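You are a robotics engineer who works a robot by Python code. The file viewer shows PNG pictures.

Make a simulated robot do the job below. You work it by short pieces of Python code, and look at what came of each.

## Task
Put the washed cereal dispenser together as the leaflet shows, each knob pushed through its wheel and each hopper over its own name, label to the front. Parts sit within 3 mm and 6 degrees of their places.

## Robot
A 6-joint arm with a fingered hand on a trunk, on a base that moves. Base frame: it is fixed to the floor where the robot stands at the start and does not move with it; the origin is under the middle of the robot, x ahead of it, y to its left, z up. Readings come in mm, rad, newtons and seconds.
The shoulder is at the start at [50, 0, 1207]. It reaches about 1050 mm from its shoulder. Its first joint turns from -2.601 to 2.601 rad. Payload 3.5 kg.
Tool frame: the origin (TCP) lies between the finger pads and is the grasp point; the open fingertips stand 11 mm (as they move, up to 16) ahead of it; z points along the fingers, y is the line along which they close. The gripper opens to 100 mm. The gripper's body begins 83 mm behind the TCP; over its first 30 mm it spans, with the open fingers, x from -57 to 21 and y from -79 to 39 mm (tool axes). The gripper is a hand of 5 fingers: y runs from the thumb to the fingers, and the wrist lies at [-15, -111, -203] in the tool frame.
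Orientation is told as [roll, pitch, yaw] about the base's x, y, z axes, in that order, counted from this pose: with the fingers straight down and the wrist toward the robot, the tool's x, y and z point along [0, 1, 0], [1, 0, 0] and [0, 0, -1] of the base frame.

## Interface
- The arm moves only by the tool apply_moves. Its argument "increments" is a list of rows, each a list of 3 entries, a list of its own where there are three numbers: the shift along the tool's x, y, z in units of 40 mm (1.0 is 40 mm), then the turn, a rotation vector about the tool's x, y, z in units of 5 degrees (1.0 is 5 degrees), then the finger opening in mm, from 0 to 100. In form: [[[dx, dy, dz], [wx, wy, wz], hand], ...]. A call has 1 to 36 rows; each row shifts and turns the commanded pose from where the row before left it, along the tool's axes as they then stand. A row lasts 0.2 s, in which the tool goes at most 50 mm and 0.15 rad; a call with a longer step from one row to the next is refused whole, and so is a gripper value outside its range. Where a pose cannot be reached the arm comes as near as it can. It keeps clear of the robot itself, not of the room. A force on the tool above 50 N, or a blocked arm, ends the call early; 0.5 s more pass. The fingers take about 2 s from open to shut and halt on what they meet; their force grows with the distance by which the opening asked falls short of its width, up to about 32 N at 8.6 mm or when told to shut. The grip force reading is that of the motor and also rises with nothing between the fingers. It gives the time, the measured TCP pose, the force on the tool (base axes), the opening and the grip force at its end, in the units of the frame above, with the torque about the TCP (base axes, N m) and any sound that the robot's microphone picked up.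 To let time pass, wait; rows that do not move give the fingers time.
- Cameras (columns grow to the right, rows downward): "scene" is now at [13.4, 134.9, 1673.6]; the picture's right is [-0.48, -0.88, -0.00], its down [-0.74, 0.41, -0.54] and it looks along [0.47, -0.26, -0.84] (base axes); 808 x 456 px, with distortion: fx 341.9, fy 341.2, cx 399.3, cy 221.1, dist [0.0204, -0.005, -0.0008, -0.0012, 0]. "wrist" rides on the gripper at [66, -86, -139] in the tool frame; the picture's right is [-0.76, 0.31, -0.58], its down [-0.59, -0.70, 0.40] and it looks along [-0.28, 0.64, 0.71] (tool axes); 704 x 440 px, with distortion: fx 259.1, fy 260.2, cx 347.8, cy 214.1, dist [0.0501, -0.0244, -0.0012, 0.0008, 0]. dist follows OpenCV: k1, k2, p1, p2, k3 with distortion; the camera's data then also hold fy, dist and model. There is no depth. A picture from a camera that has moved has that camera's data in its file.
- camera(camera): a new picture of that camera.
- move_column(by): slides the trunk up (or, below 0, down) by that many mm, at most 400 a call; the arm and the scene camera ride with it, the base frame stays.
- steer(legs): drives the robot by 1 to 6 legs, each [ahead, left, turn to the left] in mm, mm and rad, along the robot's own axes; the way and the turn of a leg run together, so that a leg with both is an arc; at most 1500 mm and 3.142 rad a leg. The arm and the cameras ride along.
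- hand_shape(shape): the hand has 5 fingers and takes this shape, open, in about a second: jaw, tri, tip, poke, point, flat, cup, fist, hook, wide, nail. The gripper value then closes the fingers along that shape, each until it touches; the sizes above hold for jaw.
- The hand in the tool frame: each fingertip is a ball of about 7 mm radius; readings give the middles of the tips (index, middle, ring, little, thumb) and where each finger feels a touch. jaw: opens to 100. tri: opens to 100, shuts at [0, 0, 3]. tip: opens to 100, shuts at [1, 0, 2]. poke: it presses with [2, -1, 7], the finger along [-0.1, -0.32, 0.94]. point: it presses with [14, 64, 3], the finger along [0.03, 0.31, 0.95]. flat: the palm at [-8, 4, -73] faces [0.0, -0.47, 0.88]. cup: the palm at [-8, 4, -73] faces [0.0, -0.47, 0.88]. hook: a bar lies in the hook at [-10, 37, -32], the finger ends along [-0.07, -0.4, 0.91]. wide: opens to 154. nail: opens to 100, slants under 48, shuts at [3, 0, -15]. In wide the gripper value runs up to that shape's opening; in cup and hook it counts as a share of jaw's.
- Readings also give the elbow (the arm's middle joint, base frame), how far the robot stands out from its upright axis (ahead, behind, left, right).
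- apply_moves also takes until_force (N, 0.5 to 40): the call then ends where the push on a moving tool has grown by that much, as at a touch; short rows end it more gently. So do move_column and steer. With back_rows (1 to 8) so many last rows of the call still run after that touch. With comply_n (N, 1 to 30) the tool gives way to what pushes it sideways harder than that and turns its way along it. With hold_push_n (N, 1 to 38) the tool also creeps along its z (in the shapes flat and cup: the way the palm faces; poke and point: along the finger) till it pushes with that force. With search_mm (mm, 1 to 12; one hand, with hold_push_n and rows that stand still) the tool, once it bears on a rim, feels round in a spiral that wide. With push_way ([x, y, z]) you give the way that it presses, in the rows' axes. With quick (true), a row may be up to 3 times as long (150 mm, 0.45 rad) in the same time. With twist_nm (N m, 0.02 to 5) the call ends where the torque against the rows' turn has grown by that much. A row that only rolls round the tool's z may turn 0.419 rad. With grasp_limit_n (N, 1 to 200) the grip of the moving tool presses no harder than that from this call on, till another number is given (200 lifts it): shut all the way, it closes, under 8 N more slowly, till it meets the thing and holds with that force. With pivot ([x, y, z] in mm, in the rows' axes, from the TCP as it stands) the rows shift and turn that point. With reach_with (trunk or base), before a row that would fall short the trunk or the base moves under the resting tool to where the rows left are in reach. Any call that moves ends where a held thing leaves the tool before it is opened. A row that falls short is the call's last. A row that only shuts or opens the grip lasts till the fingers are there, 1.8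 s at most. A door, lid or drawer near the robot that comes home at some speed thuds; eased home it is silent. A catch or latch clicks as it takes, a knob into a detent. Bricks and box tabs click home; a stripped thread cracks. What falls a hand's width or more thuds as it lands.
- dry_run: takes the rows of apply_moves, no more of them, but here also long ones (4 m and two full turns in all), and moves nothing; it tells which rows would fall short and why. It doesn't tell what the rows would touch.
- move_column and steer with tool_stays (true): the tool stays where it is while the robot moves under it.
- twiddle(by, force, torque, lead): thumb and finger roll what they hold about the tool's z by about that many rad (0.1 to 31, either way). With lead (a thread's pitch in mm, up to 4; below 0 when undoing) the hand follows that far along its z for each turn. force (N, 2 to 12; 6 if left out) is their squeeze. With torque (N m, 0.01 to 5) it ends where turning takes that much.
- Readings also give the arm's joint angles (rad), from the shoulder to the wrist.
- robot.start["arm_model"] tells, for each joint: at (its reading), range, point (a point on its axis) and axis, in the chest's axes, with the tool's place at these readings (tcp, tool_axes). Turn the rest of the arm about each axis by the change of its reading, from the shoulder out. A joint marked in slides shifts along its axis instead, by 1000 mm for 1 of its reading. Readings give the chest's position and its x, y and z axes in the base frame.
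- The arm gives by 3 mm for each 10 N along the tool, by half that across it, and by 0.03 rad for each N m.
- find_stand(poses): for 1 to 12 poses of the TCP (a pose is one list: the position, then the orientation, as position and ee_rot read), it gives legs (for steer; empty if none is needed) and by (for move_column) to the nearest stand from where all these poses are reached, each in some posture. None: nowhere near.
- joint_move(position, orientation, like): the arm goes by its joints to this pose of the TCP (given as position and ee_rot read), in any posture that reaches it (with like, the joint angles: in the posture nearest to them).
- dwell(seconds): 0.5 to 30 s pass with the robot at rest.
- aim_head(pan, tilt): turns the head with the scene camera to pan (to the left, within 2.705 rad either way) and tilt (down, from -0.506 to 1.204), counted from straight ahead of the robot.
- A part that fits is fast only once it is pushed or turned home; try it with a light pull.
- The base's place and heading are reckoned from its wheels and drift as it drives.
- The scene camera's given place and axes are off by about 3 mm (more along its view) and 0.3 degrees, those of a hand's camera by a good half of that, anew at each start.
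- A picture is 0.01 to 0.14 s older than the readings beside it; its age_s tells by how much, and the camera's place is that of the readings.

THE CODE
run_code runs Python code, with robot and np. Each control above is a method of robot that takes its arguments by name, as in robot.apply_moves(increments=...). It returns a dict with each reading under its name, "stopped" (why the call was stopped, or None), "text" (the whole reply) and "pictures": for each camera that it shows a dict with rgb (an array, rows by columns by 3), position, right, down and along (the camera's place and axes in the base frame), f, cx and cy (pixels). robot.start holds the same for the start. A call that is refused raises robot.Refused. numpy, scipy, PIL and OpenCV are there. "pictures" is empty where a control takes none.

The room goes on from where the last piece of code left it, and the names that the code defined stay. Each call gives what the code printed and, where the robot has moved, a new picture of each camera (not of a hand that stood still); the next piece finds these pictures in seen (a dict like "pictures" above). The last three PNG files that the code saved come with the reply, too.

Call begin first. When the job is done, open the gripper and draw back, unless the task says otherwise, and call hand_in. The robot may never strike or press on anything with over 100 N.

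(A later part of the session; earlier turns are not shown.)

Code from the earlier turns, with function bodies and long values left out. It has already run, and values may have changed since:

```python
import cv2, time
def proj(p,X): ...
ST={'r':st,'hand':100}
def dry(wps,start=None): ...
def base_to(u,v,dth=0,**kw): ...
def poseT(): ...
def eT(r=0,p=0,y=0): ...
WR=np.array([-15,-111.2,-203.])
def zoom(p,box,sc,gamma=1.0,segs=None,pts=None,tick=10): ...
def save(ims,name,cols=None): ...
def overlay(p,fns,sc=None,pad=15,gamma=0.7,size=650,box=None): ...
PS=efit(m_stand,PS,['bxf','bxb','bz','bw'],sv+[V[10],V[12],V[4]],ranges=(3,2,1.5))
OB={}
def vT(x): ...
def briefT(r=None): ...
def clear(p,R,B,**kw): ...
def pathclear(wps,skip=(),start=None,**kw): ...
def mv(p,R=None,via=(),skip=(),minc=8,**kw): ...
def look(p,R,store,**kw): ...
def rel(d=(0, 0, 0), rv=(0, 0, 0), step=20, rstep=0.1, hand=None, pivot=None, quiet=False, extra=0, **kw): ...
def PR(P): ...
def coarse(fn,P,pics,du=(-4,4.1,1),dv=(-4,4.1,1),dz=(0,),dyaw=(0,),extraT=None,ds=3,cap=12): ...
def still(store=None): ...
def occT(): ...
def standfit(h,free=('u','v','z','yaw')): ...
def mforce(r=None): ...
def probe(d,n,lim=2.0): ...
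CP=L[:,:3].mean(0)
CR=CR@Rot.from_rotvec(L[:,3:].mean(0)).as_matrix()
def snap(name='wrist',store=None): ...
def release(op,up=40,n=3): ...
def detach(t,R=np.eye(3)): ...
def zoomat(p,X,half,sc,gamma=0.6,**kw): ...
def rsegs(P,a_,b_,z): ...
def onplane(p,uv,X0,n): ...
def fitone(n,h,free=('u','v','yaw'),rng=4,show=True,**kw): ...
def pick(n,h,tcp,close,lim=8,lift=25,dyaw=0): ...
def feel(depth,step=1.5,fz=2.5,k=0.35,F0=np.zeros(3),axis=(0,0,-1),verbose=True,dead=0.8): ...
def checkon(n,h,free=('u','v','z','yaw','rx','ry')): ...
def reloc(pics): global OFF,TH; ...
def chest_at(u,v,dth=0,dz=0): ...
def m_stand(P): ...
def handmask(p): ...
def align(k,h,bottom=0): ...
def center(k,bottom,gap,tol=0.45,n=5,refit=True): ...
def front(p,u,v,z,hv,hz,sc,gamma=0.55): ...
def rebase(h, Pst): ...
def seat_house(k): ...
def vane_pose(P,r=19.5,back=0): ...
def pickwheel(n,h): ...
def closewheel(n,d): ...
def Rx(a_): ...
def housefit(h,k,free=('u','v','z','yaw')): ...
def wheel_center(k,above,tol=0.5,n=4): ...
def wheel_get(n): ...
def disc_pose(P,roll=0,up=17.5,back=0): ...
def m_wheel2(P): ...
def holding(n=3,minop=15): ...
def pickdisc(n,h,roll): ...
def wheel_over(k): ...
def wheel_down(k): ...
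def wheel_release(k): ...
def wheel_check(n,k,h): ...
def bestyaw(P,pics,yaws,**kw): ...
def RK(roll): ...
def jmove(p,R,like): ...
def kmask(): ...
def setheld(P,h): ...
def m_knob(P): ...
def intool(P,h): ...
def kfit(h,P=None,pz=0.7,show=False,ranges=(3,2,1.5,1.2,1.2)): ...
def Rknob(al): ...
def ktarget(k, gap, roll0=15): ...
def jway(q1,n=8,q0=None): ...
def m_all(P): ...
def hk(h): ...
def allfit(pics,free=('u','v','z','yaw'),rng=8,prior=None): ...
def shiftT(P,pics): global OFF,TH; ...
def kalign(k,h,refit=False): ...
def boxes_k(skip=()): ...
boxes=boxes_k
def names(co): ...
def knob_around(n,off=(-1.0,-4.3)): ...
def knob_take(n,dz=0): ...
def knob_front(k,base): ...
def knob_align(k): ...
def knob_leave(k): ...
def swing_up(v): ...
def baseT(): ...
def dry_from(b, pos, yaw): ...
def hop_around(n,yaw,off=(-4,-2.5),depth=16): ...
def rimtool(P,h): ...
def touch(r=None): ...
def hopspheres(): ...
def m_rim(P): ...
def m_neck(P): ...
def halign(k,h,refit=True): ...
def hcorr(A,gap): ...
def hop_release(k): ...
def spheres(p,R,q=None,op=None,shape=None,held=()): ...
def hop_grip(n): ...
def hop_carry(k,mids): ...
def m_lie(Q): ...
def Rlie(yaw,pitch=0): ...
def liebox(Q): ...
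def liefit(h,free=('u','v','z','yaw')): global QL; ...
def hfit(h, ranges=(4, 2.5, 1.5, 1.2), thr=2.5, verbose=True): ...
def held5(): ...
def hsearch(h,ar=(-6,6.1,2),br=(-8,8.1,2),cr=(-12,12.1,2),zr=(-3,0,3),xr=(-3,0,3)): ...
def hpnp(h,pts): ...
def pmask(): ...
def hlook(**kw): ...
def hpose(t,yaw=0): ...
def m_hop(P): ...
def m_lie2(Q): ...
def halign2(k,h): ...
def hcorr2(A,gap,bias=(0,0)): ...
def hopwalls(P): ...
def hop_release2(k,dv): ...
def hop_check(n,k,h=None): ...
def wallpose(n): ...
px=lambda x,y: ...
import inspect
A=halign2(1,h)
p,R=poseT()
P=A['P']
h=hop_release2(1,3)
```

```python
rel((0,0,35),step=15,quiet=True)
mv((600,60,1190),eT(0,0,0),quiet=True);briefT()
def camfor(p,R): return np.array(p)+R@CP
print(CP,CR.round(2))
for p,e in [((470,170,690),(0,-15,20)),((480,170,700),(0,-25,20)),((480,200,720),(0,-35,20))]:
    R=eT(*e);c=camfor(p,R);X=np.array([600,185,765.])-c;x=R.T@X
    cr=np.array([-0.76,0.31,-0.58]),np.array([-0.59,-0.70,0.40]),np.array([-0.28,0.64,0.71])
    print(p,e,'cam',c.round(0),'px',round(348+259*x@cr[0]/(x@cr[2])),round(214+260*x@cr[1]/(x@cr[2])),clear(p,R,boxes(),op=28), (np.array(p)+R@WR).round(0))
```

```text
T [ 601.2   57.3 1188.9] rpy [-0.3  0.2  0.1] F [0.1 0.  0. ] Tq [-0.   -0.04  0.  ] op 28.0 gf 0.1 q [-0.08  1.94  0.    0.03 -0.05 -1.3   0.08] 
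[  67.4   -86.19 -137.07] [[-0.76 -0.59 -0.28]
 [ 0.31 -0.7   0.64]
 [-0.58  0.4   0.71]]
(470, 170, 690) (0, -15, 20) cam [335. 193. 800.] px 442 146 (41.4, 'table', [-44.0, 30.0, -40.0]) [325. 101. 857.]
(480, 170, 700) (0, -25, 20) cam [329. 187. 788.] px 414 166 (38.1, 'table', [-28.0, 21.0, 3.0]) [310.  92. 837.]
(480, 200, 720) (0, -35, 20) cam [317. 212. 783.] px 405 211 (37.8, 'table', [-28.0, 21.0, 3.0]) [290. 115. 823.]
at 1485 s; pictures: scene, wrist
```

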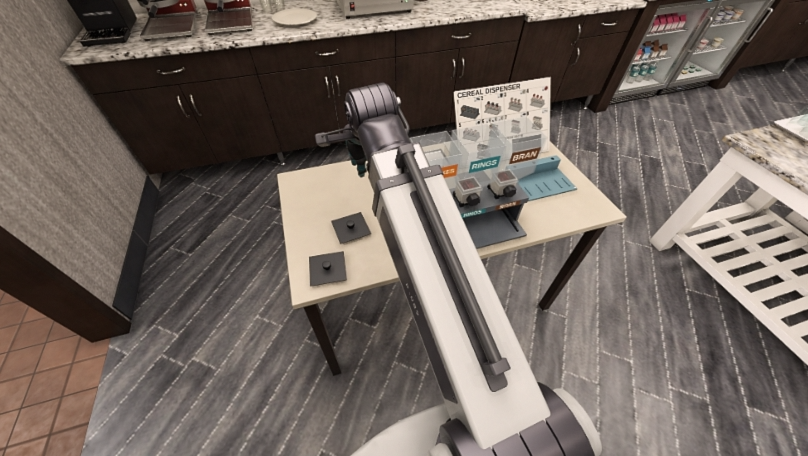

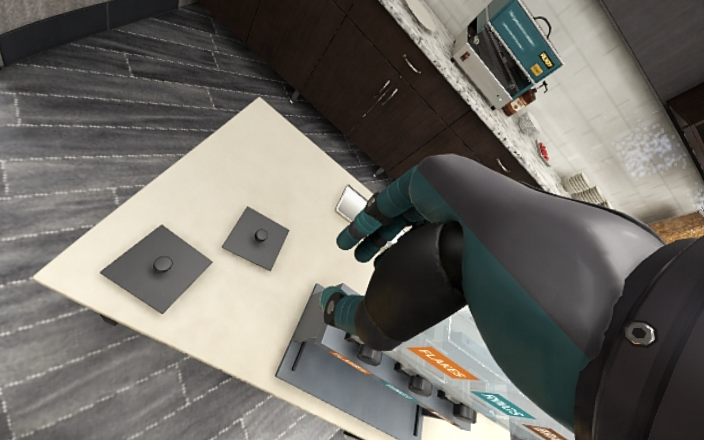

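```python
def pix(p,R,X):
    c=np.array(p)+R@CP;x=CR.T@(R.T@(np.array(X,float)-c));return np.array([347.8+259.1*x[0]/x[2],214.1+260.2*x[1]/x[2]]).round(0),c.round(0)
for p,e in [((490,120,695),(0,-20,0)),((490,120,700),(0,-25,5)),((490,130,680),(0,-12,10)),((490,140,670),(0,-8,15))]:
    R=eT(*e);print(p,e,pix(p,R,(590,185,763)),pix(p,R,(590,130,763))[0],clear(p,R,boxes(),op=28),np.linalg.norm(np.array(p)+R@WR-np.array([15,3,1207])).round())
```

```text
(490, 120, 695) (0, -20, 0) (array([351.,  91.]), array([362., 187., 794.])) [399. 137.] (34.4, 'table', [6.0, 35.0, -40.0]) 480.0
(490, 120, 700) (0, -25, 5) (array([349., 110.]), array([349., 175., 788.])) [394. 153.] (34.3, 'table', [-28.0, 21.0, 3.0]) 478.0
(490, 130, 680) (0, -12, 10) (array([403.,  86.]), array([367., 177., 796.])) [450. 139.] (23.2, 'table', [-28.0, 35.0, -40.0]) 489.0
(490, 140, 670) (0, -8, 15) (array([439.,  88.]), array([372., 178., 794.])) [486. 145.] (18.6, 'table', [-28.0, 35.0, -40.0]) 500.0
at 1485 s; pictures: none, as the robot has not moved
```

```python
R=eT(0,-12,8);p=np.array([488,130,676.])
mv((560,130,950),eT(0,0,5),quiet=True)
print(dry([( np.array([505,130,800.]),eT(0,-4,8)),(np.array([490,130,740.]),eT(0,-8,8)),(p,R)]) if False else '')
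try:
    mv(p,R,via=[((515,130,820),eT(0,0,8)),((492,130,740),eT(0,-4,8))],quiet=True);briefT()
    hl=still();save([zoom(hl,(330,30,490,170),7,0.7,tick=0)],'a.png',1)
except Exception as e: print(e)
```

```text
Traceback (most recent call last):
  File "code228", line 2, in <module>
    mv((560,130,950),eT(0,0,5),quiet=True)
    ~~^^^^^^^^^^^^^^^^^^^^^^^^^^^^^^^^^^^^
  File "code34", line 77, in mv
    return goT(p,R,via=via,**kw)
  File "code9", line 29, in goT
    r=go(T2B(*p),None if R is None else Rz(TH)@R,via=v,quiet=True,**kw)
  File "code6", line 31, in go
    if 'would fall short' in t: raise RuntimeError(t)
                                ^^^^^^^^^^^^^^^^^^^^^
RuntimeError: would fall short: row 2, 3, 4 (row 2: joint 3 at its end (1 is at the shoulder); short by 61.0 mm and 0.035 rad; the last pose is in reach with the trunk moved by -250.0 mm; with reach_with the robot looks for a place from which the rows are in reach)
at 1485 s; pictures: scene, wrist
```

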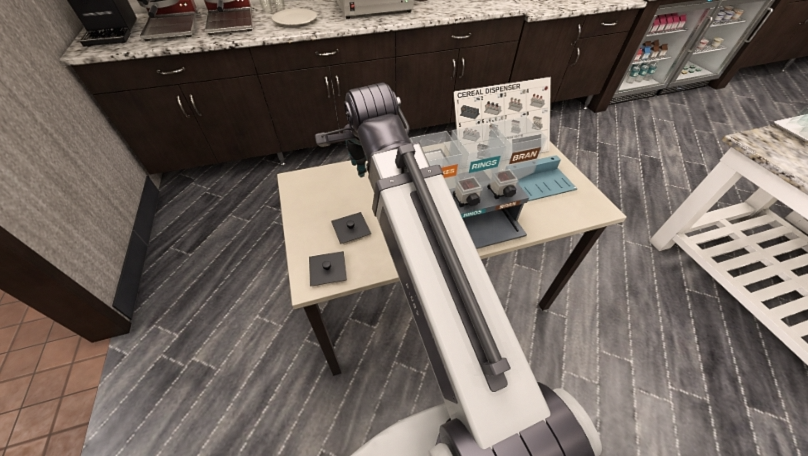

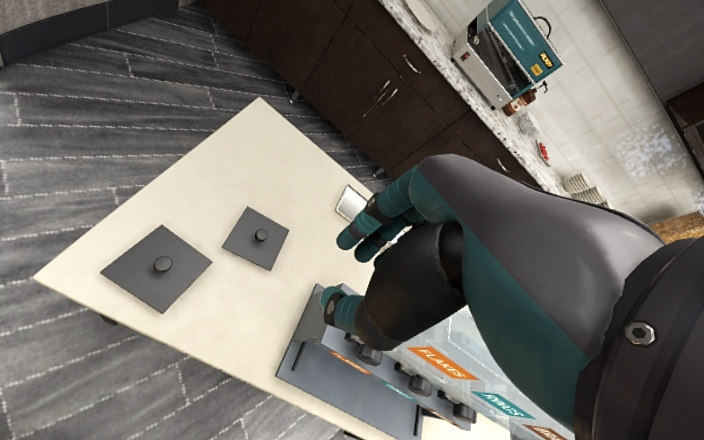

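```python
print(baseT())
```

```text
[-34.85   2.68]
at 1485 s; pictures: none, as the robot has not moved
```

```python
base_to(-105,0)
h=look((600,-40,1130),eT(0,0,0),None) if False else None
mv((545,0,1100),eT(0,0,-25),quiet=True);h=still();P=allfit([h]);shiftT(P,[h]);print(baseT())
save([overlay(h,m_all(PS),size=900)],'b.png',1)
R=eT(0,-12,8);p=np.array([488,130,676.])
mv(p,R,via=[((540,130,950),eT(0,0,5)),((505,130,820),eT(0,0,8)),((490,130,740),eT(0,-4,8))],quiet=True);briefT()
hl=still();save([zoom(hl,(330,30,490,170),7,0.7,tick=0)],'a.png',1)
```

```text
base [-98.66  -3.59   0.  ] -0.13361257592172773 None
{'u': 680.1, 'v': -286.6, 'z': 909.7, 'yaw': 0.2} n 184 med 0.36 in 0.69
[-90.97  -7.08]
Traceback (most recent call last):
  File "code230", line 6, in <module>
    mv(p,R,via=[((540,130,950),eT(0,0,5)),((505,130,820),eT(0,0,8)),((490,130,740),eT(0,-4,8))],quiet=True);briefT()
    ~~^^^^^^^^^^^^^^^^^^^^^^^^^^^^^^^^^^^^^^^^^^^^^^^^^^^^^^^^^^^^^^^^^^^^^^^^^^^^^^^^^^^^^^^^^^^^^^^^^^^^^
  File "code34", line 77, in mv
    return goT(p,R,via=via,**kw)
  File "code9", line 29, in goT
    r=go(T2B(*p),None if R is None else Rz(TH)@R,via=v,quiet=True,**kw)
  File "code6", line 31, in go
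    if 'would fall short' in t: raise RuntimeError(t)
                                ^^^^^^^^^^^^^^^^^^^^^
RuntimeError: would fall short: row 8 (row 8: the arm can't take that pose from this posture; short by 5.0 mm and 0.017 rad; another posture of the arm reaches the last pose; with reach_with the robot looks for a place from which the rows are in reach)
at 1489 s; pictures: scene, wrist, b.png
```

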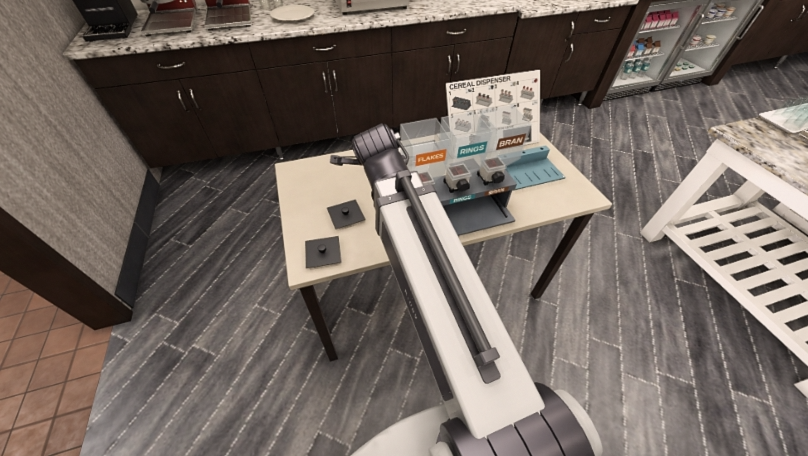

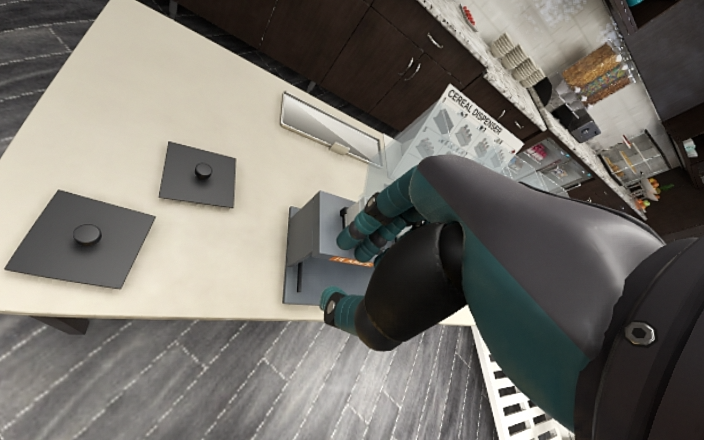

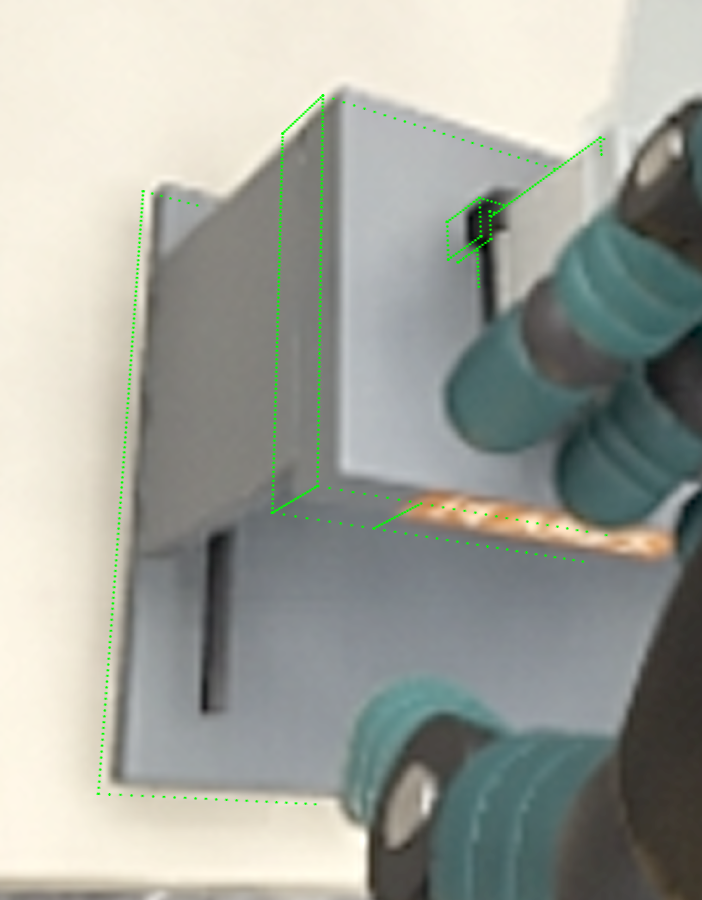

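```python
mv((520,-330,1030),eT(0,0,0),via=[((520,-100,1080),eT(0,0,0))],quiet=True,minc=25);h=still();P=allfit([h],rng=12);shiftT(P,[h]);print(baseT())
P=allfit([h],rng=3)
save([overlay(h,m_all(P),size=1000)],'b.png',1);HS=[h]
```

```text
Traceback (most recent call last):
  File "code231", line 1, in <module>
    mv((520,-330,1030),eT(0,0,0),via=[((520,-100,1080),eT(0,0,0))],quiet=True,minc=25);h=still();P=allfit([h],rng=12);shiftT(P,[h]);print(baseT())
    ~~^^^^^^^^^^^^^^^^^^^^^^^^^^^^^^^^^^^^^^^^^^^^^^^^^^^^^^^^^^^^^^^^^^^^^^^^^^^^^^^^
  File "code34", line 77, in mv
    return goT(p,R,via=via,**kw)
  File "code9", line 29, in goT
    r=go(T2B(*p),None if R is None else Rz(TH)@R,via=v,quiet=True,**kw)
  File "code6", line 31, in go
    if 'would fall short' in t: raise RuntimeError(t)
                                ^^^^^^^^^^^^^^^^^^^^^
RuntimeError: would fall short: row 1, 2 (row 1: joint 3 at its end (1 is at the shoulder); short by 9.0 mm and 0.035 rad; another posture of the arm reaches the last pose; with reach_with the robot looks for a place from which the rows are in reach)
at 1489 s; pictures: scene, wrist
```

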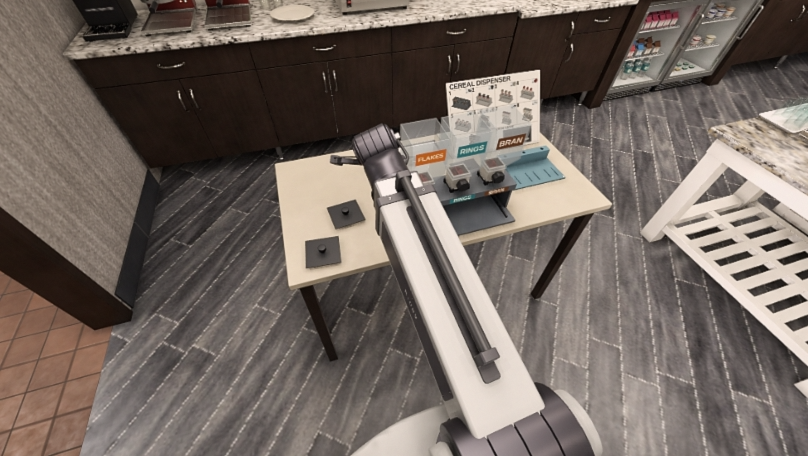

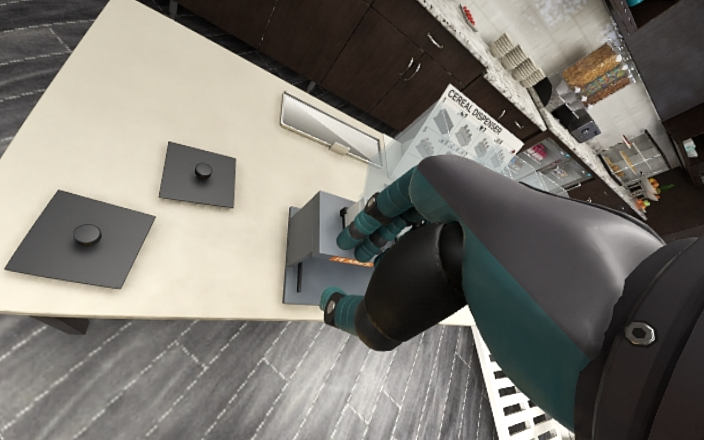

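```python
print(pathclear([((555,-120,1100),eT(0,0,-12)),((535,-380,1030),eT(0,0,-5))],op=28))
mv((535,-380,1030),eT(0,0,-5),via=[((552,-120,1100),eT(0,0,-12))],quiet=True,minc=20);h=still();P=allfit([h],rng=12);shiftT(P,[h]);print(baseT())
P=allfit([h],rng=3)
save([overlay(h,m_all(P),size=1000)],'b.png',1);HS=[h]
```

```text
(31.9, 'FLAKES', [6.0, 35.0, -40.0], [555.0, -120.0, 1100.0])
{'u': 691.2, 'v': -299.6, 'z': 899.7, 'yaw': -0.2} n 748 med 0.29 in 0.83
[-96.89  -3.35]
{'u': 686.2, 'v': -293.5, 'z': 899.7, 'yaw': -0.0} n 746 med 0.29 in 0.83
at 1492 s; pictures: scene, wrist, b.png
```

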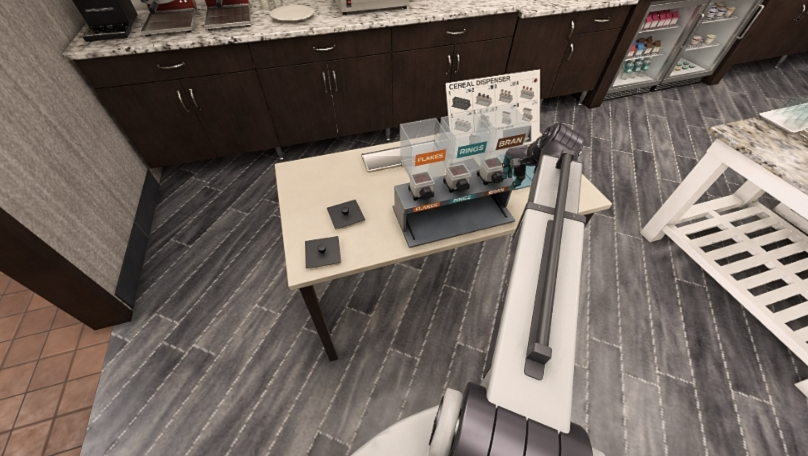

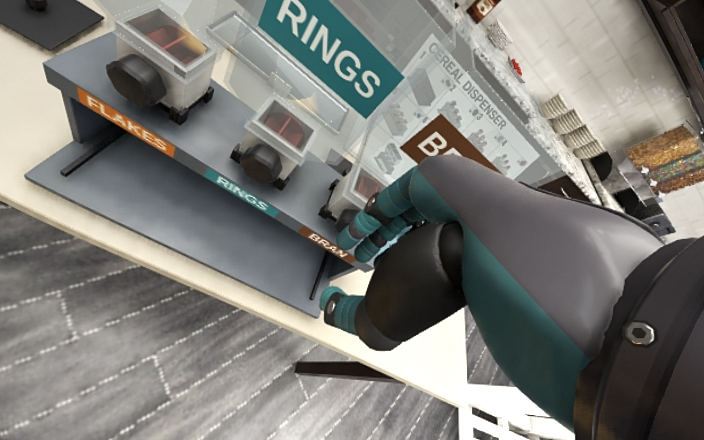

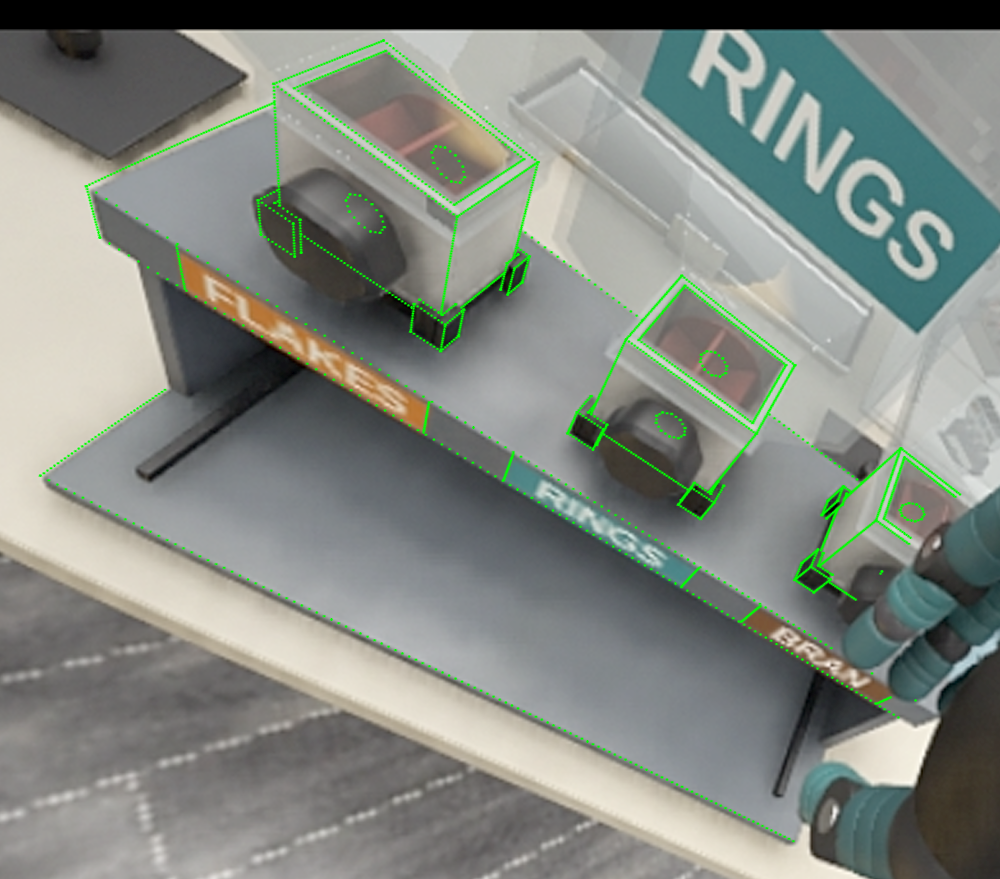

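```python
print(PS)
mv((500,-380,860),eT(0,-5,-5),via=[((525,-380,960),eT(0,0,-5))],quiet=True,minc=15);h1=still()
mv((485,-380,740),eT(0,-20,-5),quiet=True,minc=15);h2=still();briefT()
HS+=[h1,h2]
save([zoom(h1,(100,0,500,300),3,0.7,tick=0)],'a.png',1);save([zoom(h2,(100,0,500,300),3,0.7,tick=0)],'b.png',1)
```

```text
{'u': 686.1923727757068, 'v': -293.5116306343383, 'z': 898.6948774842068, 'yaw': -0.023038127836137554, 'xf': -54.2612255815568, 'xb': 59.37271398064341, 'hw': 200, 'th': 24, 'pitch': 125, 'hx': 20, 'hy': 24, 'ix': 27, 'iy': 31, 'bt': 3.3384448542461507, 'lx': 8.628088641796047, 'ly': 8.863227979992287, 'bh': 16.50494536923862, 'bxf': -107.82574177056875, 'bxb': 89.80434254685868, 'bw': 200, 'bz': -128, 'bth': 8, 'lab': 45.07718938511666}
T [ 484.2 -382.1  740.9] rpy [  0.2 -20.5  -5.1] F [ 0.3 -0.5  0.3] Tq [0.03 0.03 0.01] op 28.1 gf 0.0 q [ 0.81  1.03  0.    0.13  1.33 -0.62 -1.72] 
    mean force: [-0.24, 0.05, 0.29]
at 1496 s; pictures: scene, wrist, a.png, b.png
```

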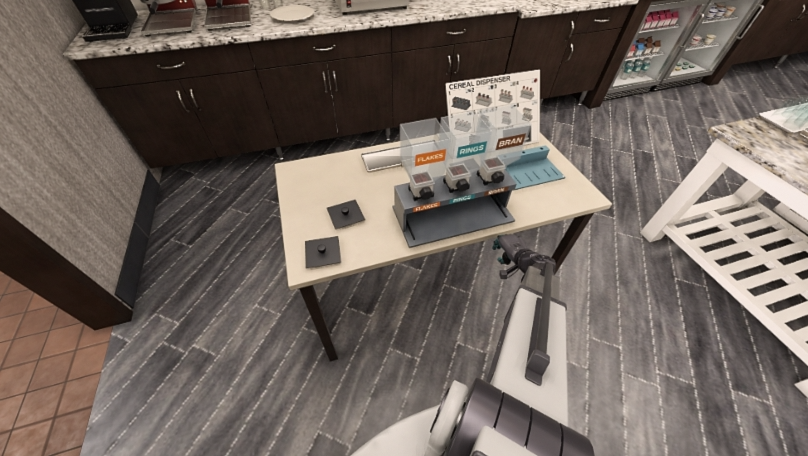

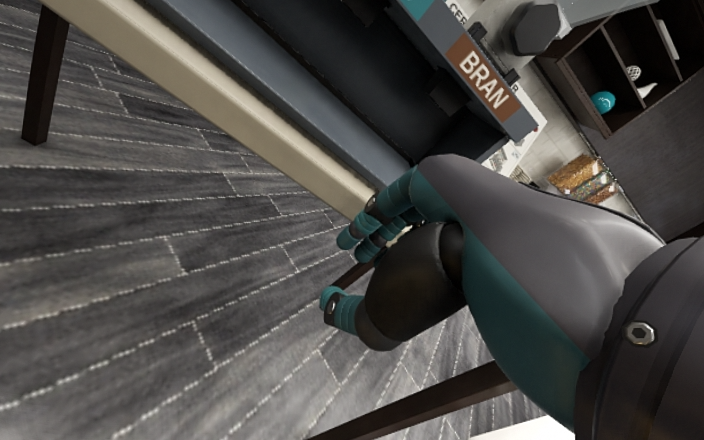

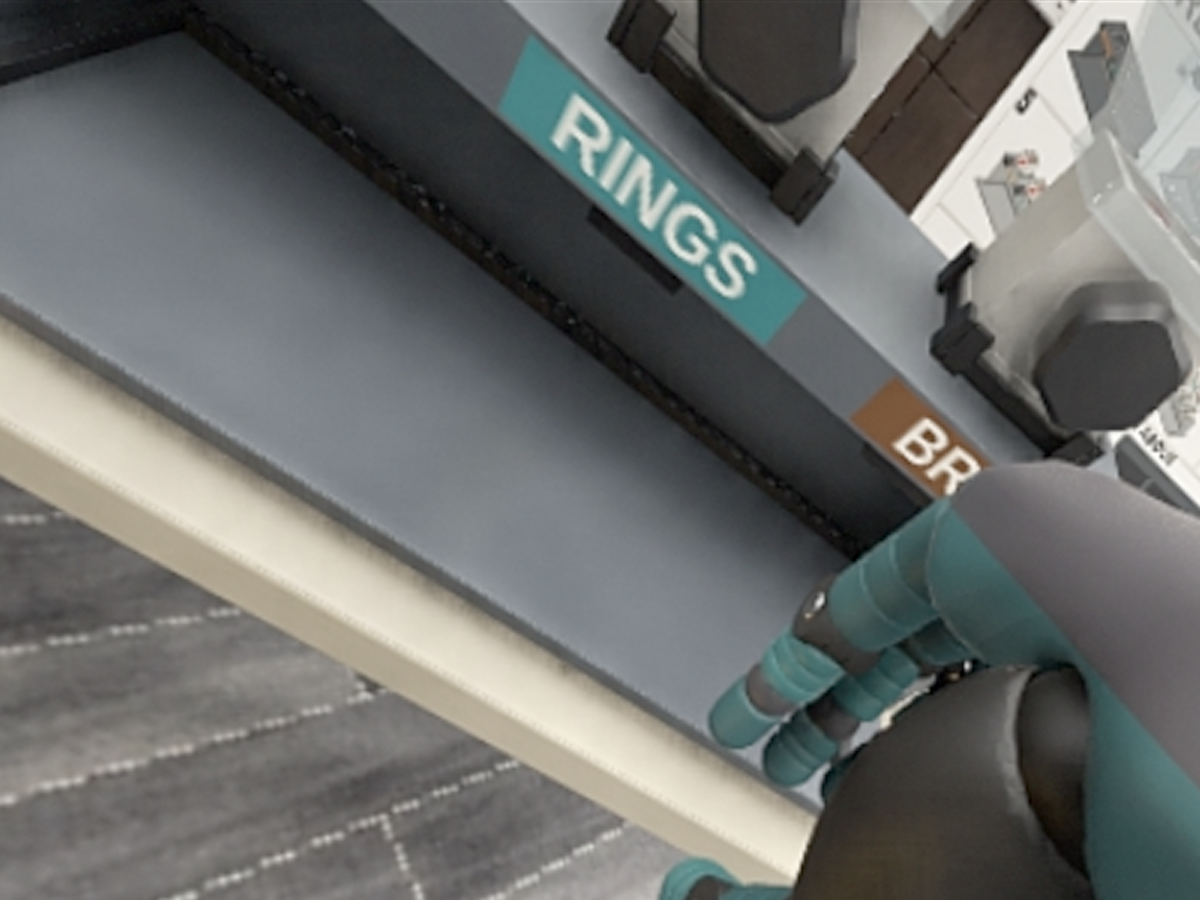

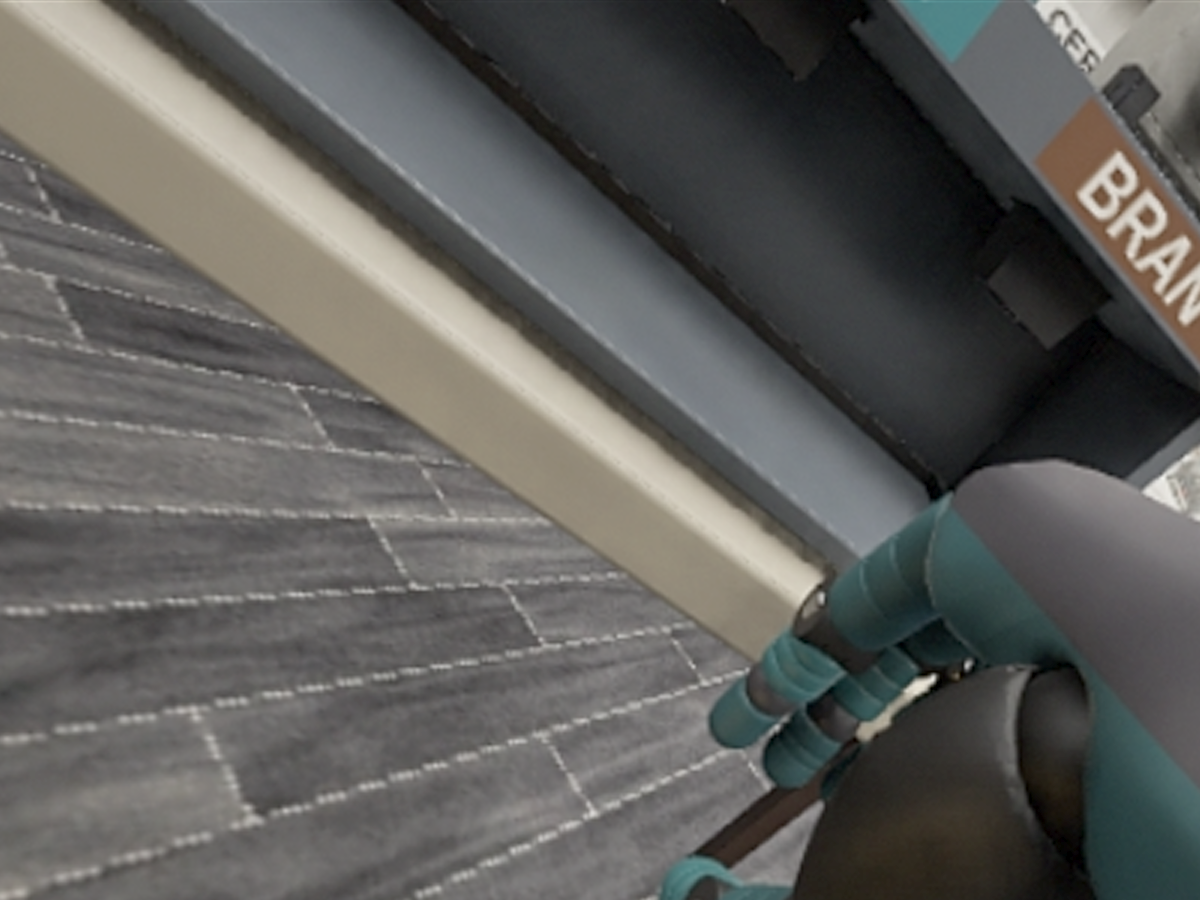

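```python
mv((500,-420,830),eT(0,-28,0),quiet=True,minc=15);h3=still()
mv((510,-330,840),eT(0,-20,10),quiet=True,minc=15);h4=still()
HS+=[h3,h4]
save([zoom(h3,(50,0,450,300),2.5,0.6,tick=0),zoom(h4,(50,0,450,300),2.5,0.6,tick=0)],'a.png',2)
R=eT(0,-12,8);p=np.array([488,130,680.])
for via in ([((490,-200,740),eT(0,0,5)),((490,130,720),eT(0,0,8))],[((495,-200,780),eT(0,10,5)),((490,130,720),eT(0,5,8))]):
  for RR in (R,eT(0,-5,8),eT(0,0,10)):
    print(pathclear(via+[(p,RR)],op=28))
```

```text
(15.1, 'table', [-28.0, 35.0, -40.0], [490.0, 130.0, 720.0])
(15.1, 'table', [-28.0, 35.0, -40.0], [490.0, 130.0, 720.0])
(15.1, 'table', [-28.0, 35.0, -40.0], [490.0, 130.0, 720.0])
(11.3, 'table', [-28.0, 35.0, -40.0], [490.0, 106.0, 724.0])
(11.3, 'table', [-28.0, 35.0, -40.0], [490.0, 106.0, 724.0])
(11.3, 'table', [-28.0, 35.0, -40.0], [490.0, 106.0, 724.0])
at 1499 s; pictures: scene, wrist, a.png
```

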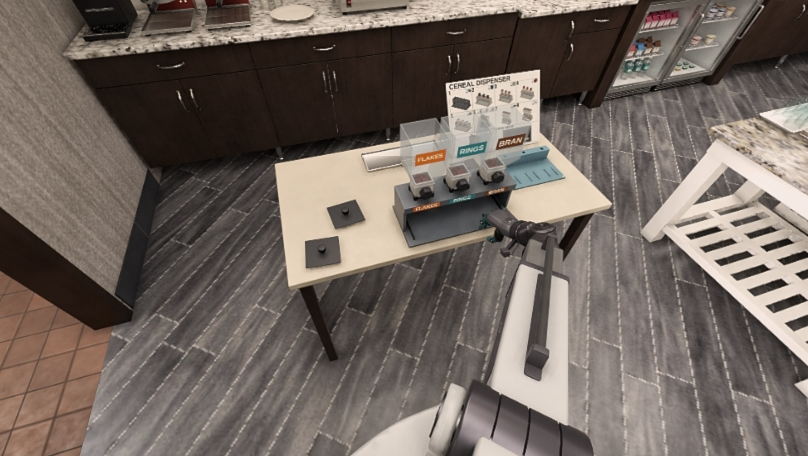

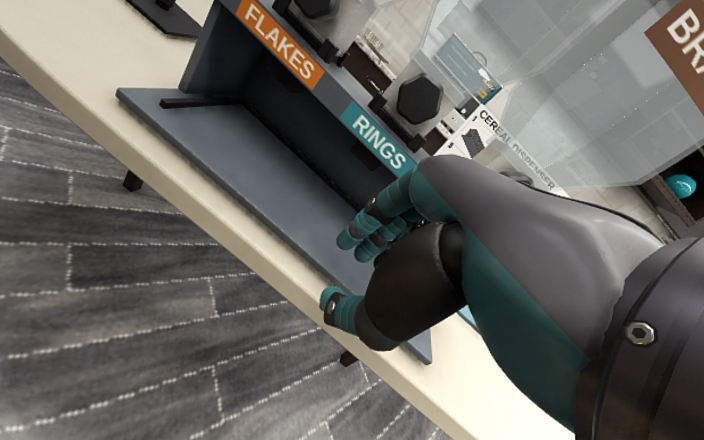

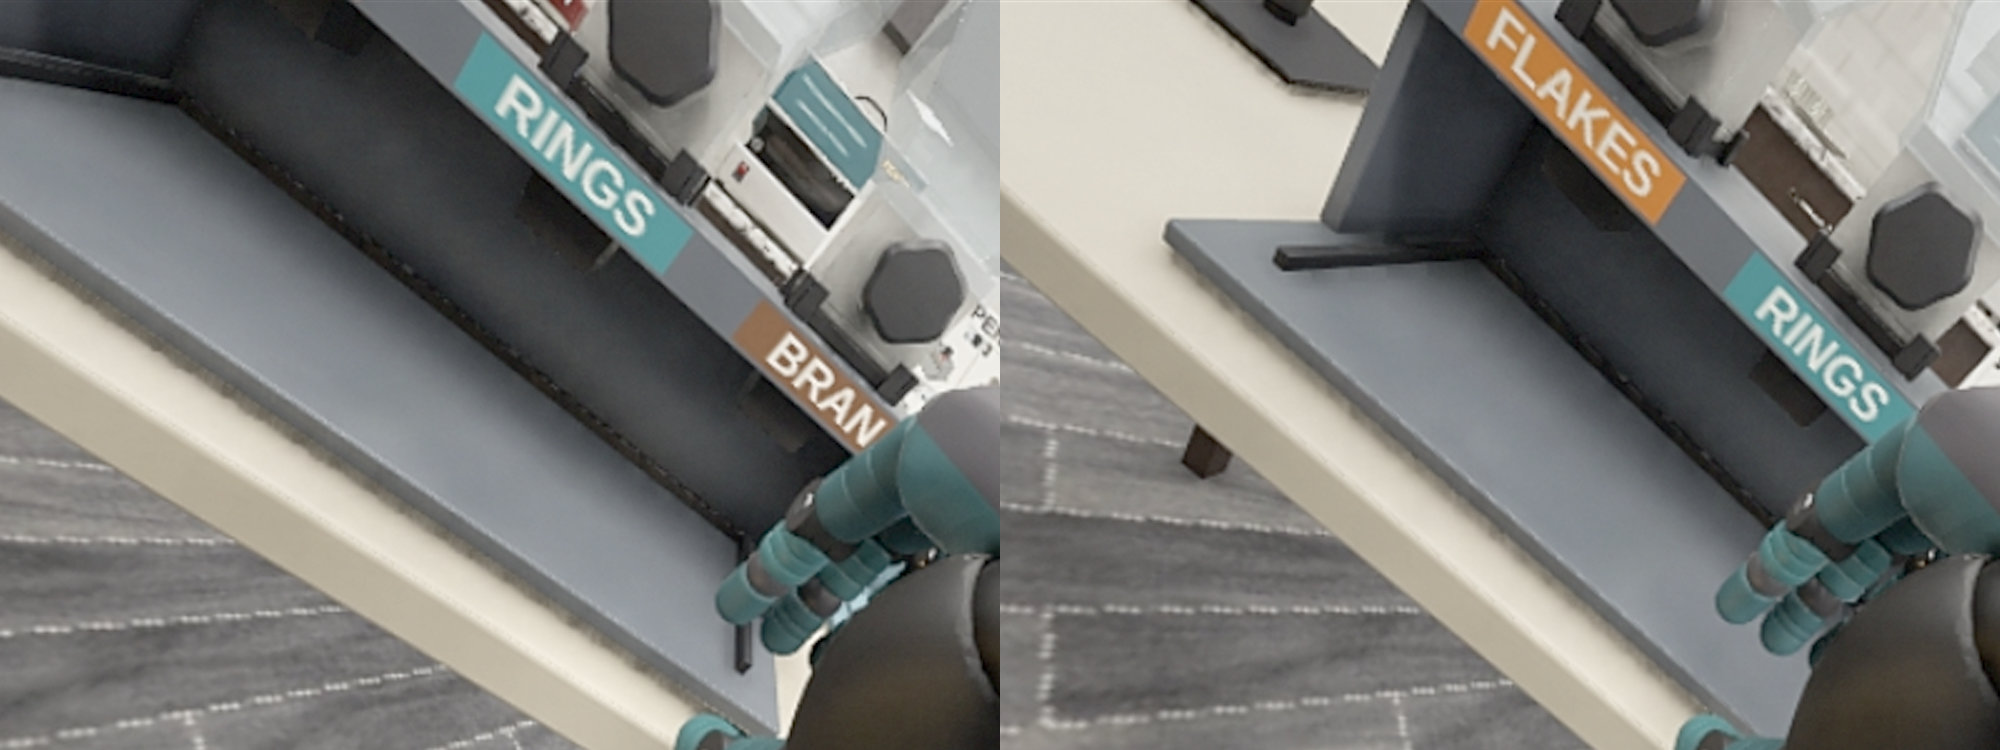

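```python
print(ST['r']['joints'] if 'joints' in ST['r'] else '')
p=np.array([478,135,668.]);R=eT(0,-3,14)
print(pix(p,R,(590,185,763)),pix(p,R,(590,240,763))[0],pix(p,R,(590,130,763))[0])
try:
    mv((500,-300,850),eT(0,0,5),quiet=True,minc=15)
    mv(p,R,via=[((560,-100,900),eT(0,5,5)),((550,100,880),eT(0,5,10)),((495,130,800),eT(0,5,14)),((478,135,740),eT(0,2,14))],quiet=True,minc=12);briefT()
    hl=still();save([zoom(hl,(370,0,530,160),7,0.7,tick=0)],'a.png',1)
except Exception as e: print(e)
```

```text
(array([449.,  69.]), array([371., 178., 800.])) [399.   5.] [496. 129.]
T [471.8 135.1 664. ] rpy [-0.2 -3.2 14.4] F [-0.9  0.4 -0.5] Tq [ 0.   -0.01 -0.01] op 28.1 gf 0.0 q [-0.22  0.88  0.    0.06  0.11 -0.18 -0.14]
at 1505 s; pictures: scene, wrist, a.png
```

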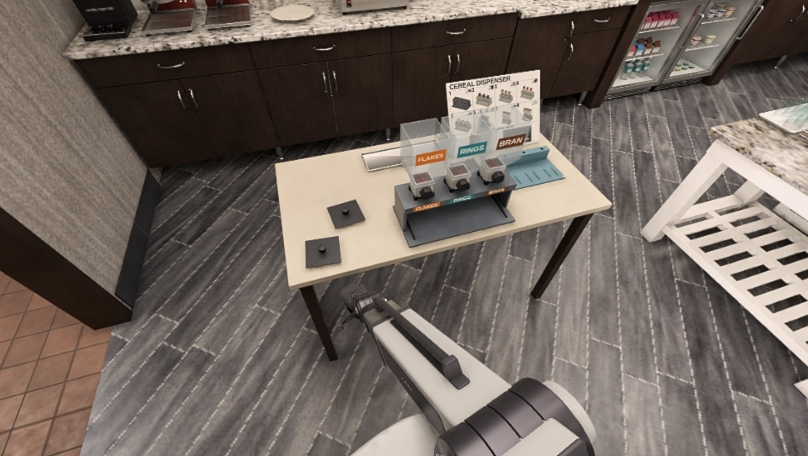

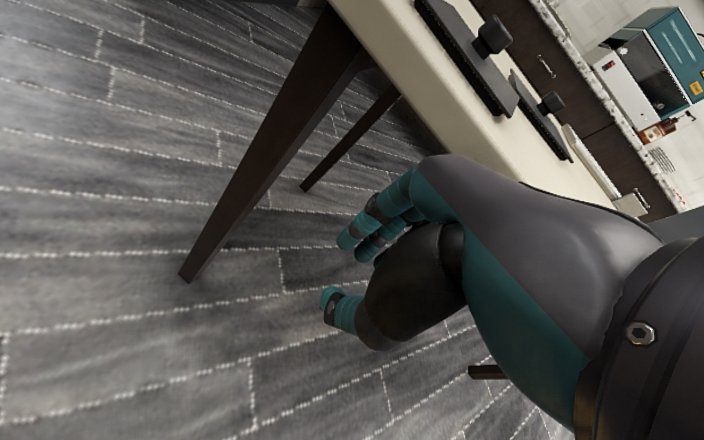

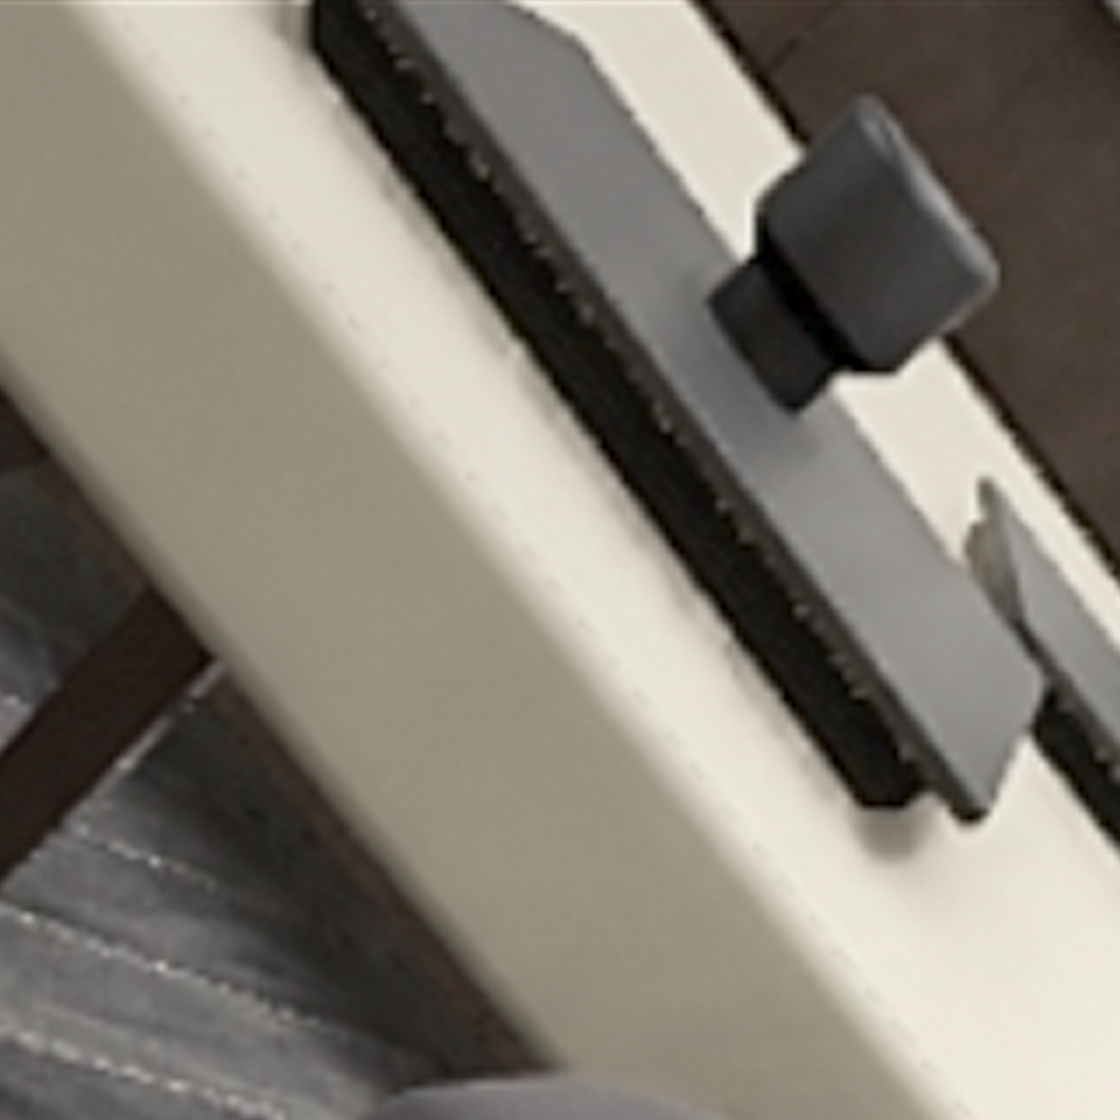

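```python
rel((0,35,-6),quiet=True);hl2=still()
def plane_img(h,o,ex,ey,xr,yr,s=8,gamma=0.7,tick=10):
    xs=np.arange(xr[0],xr[1],1/s);ys=np.arange(yr[1],yr[0],-1/s);X,Y=np.meshgrid(xs,ys)
    Pp=np.array(o,float)+X[...,None]*np.array(ex,float)+Y[...,None]*np.array(ey,float)
    uv=proj(h,Pp.reshape(-1,3)).reshape(X.shape+(2,)).astype(np.float32)
    im=cv2.remap(h['rgb'],uv[...,0],uv[...,1],cv2.INTER_CUBIC);im=(255*(im/255.)**gamma).astype(np.uint8)
    if tick:
        for x in np.arange(np.ceil(xr[0]/tick)*tick,xr[1],tick):
            c=int((x-xr[0])*s);im[:8,c]=(255,0,0);cv2.putText(im,str(int(x)),(c-8,20),0,0.4,(255,0,0),1)
            for y in np.arange(np.ceil(yr[0]/tick)*tick,yr[1],tick):
                r_=int((yr[1]-y)*s)
                if r_<im.shape[0]: cv2.circle(im,(c,r_),1,(255,0,0),-1)
        for y in np.arange(np.ceil(yr[0]/tick)*tick,yr[1],tick):
            r_=int((yr[1]-y)*s);cv2.putText(im,str(int(y)),(2,r_+4),0,0.4,(255,0,0),1)
    return im
P=OB['lid1'][1];t,R=PR(P)
ims=[plane_img(hh,t+R@np.array([d,0,0]),-R[:,1],(0,0,1),(-75,75),(-20,40),s=10) for hh,d in((hl2,-54),(hl2,0))]
save(ims,'a.png',1);print(hl2['position'])
```

```text
[366.53 213.31 790.9 ]
at 1507 s; pictures: scene, wrist, a.png
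```

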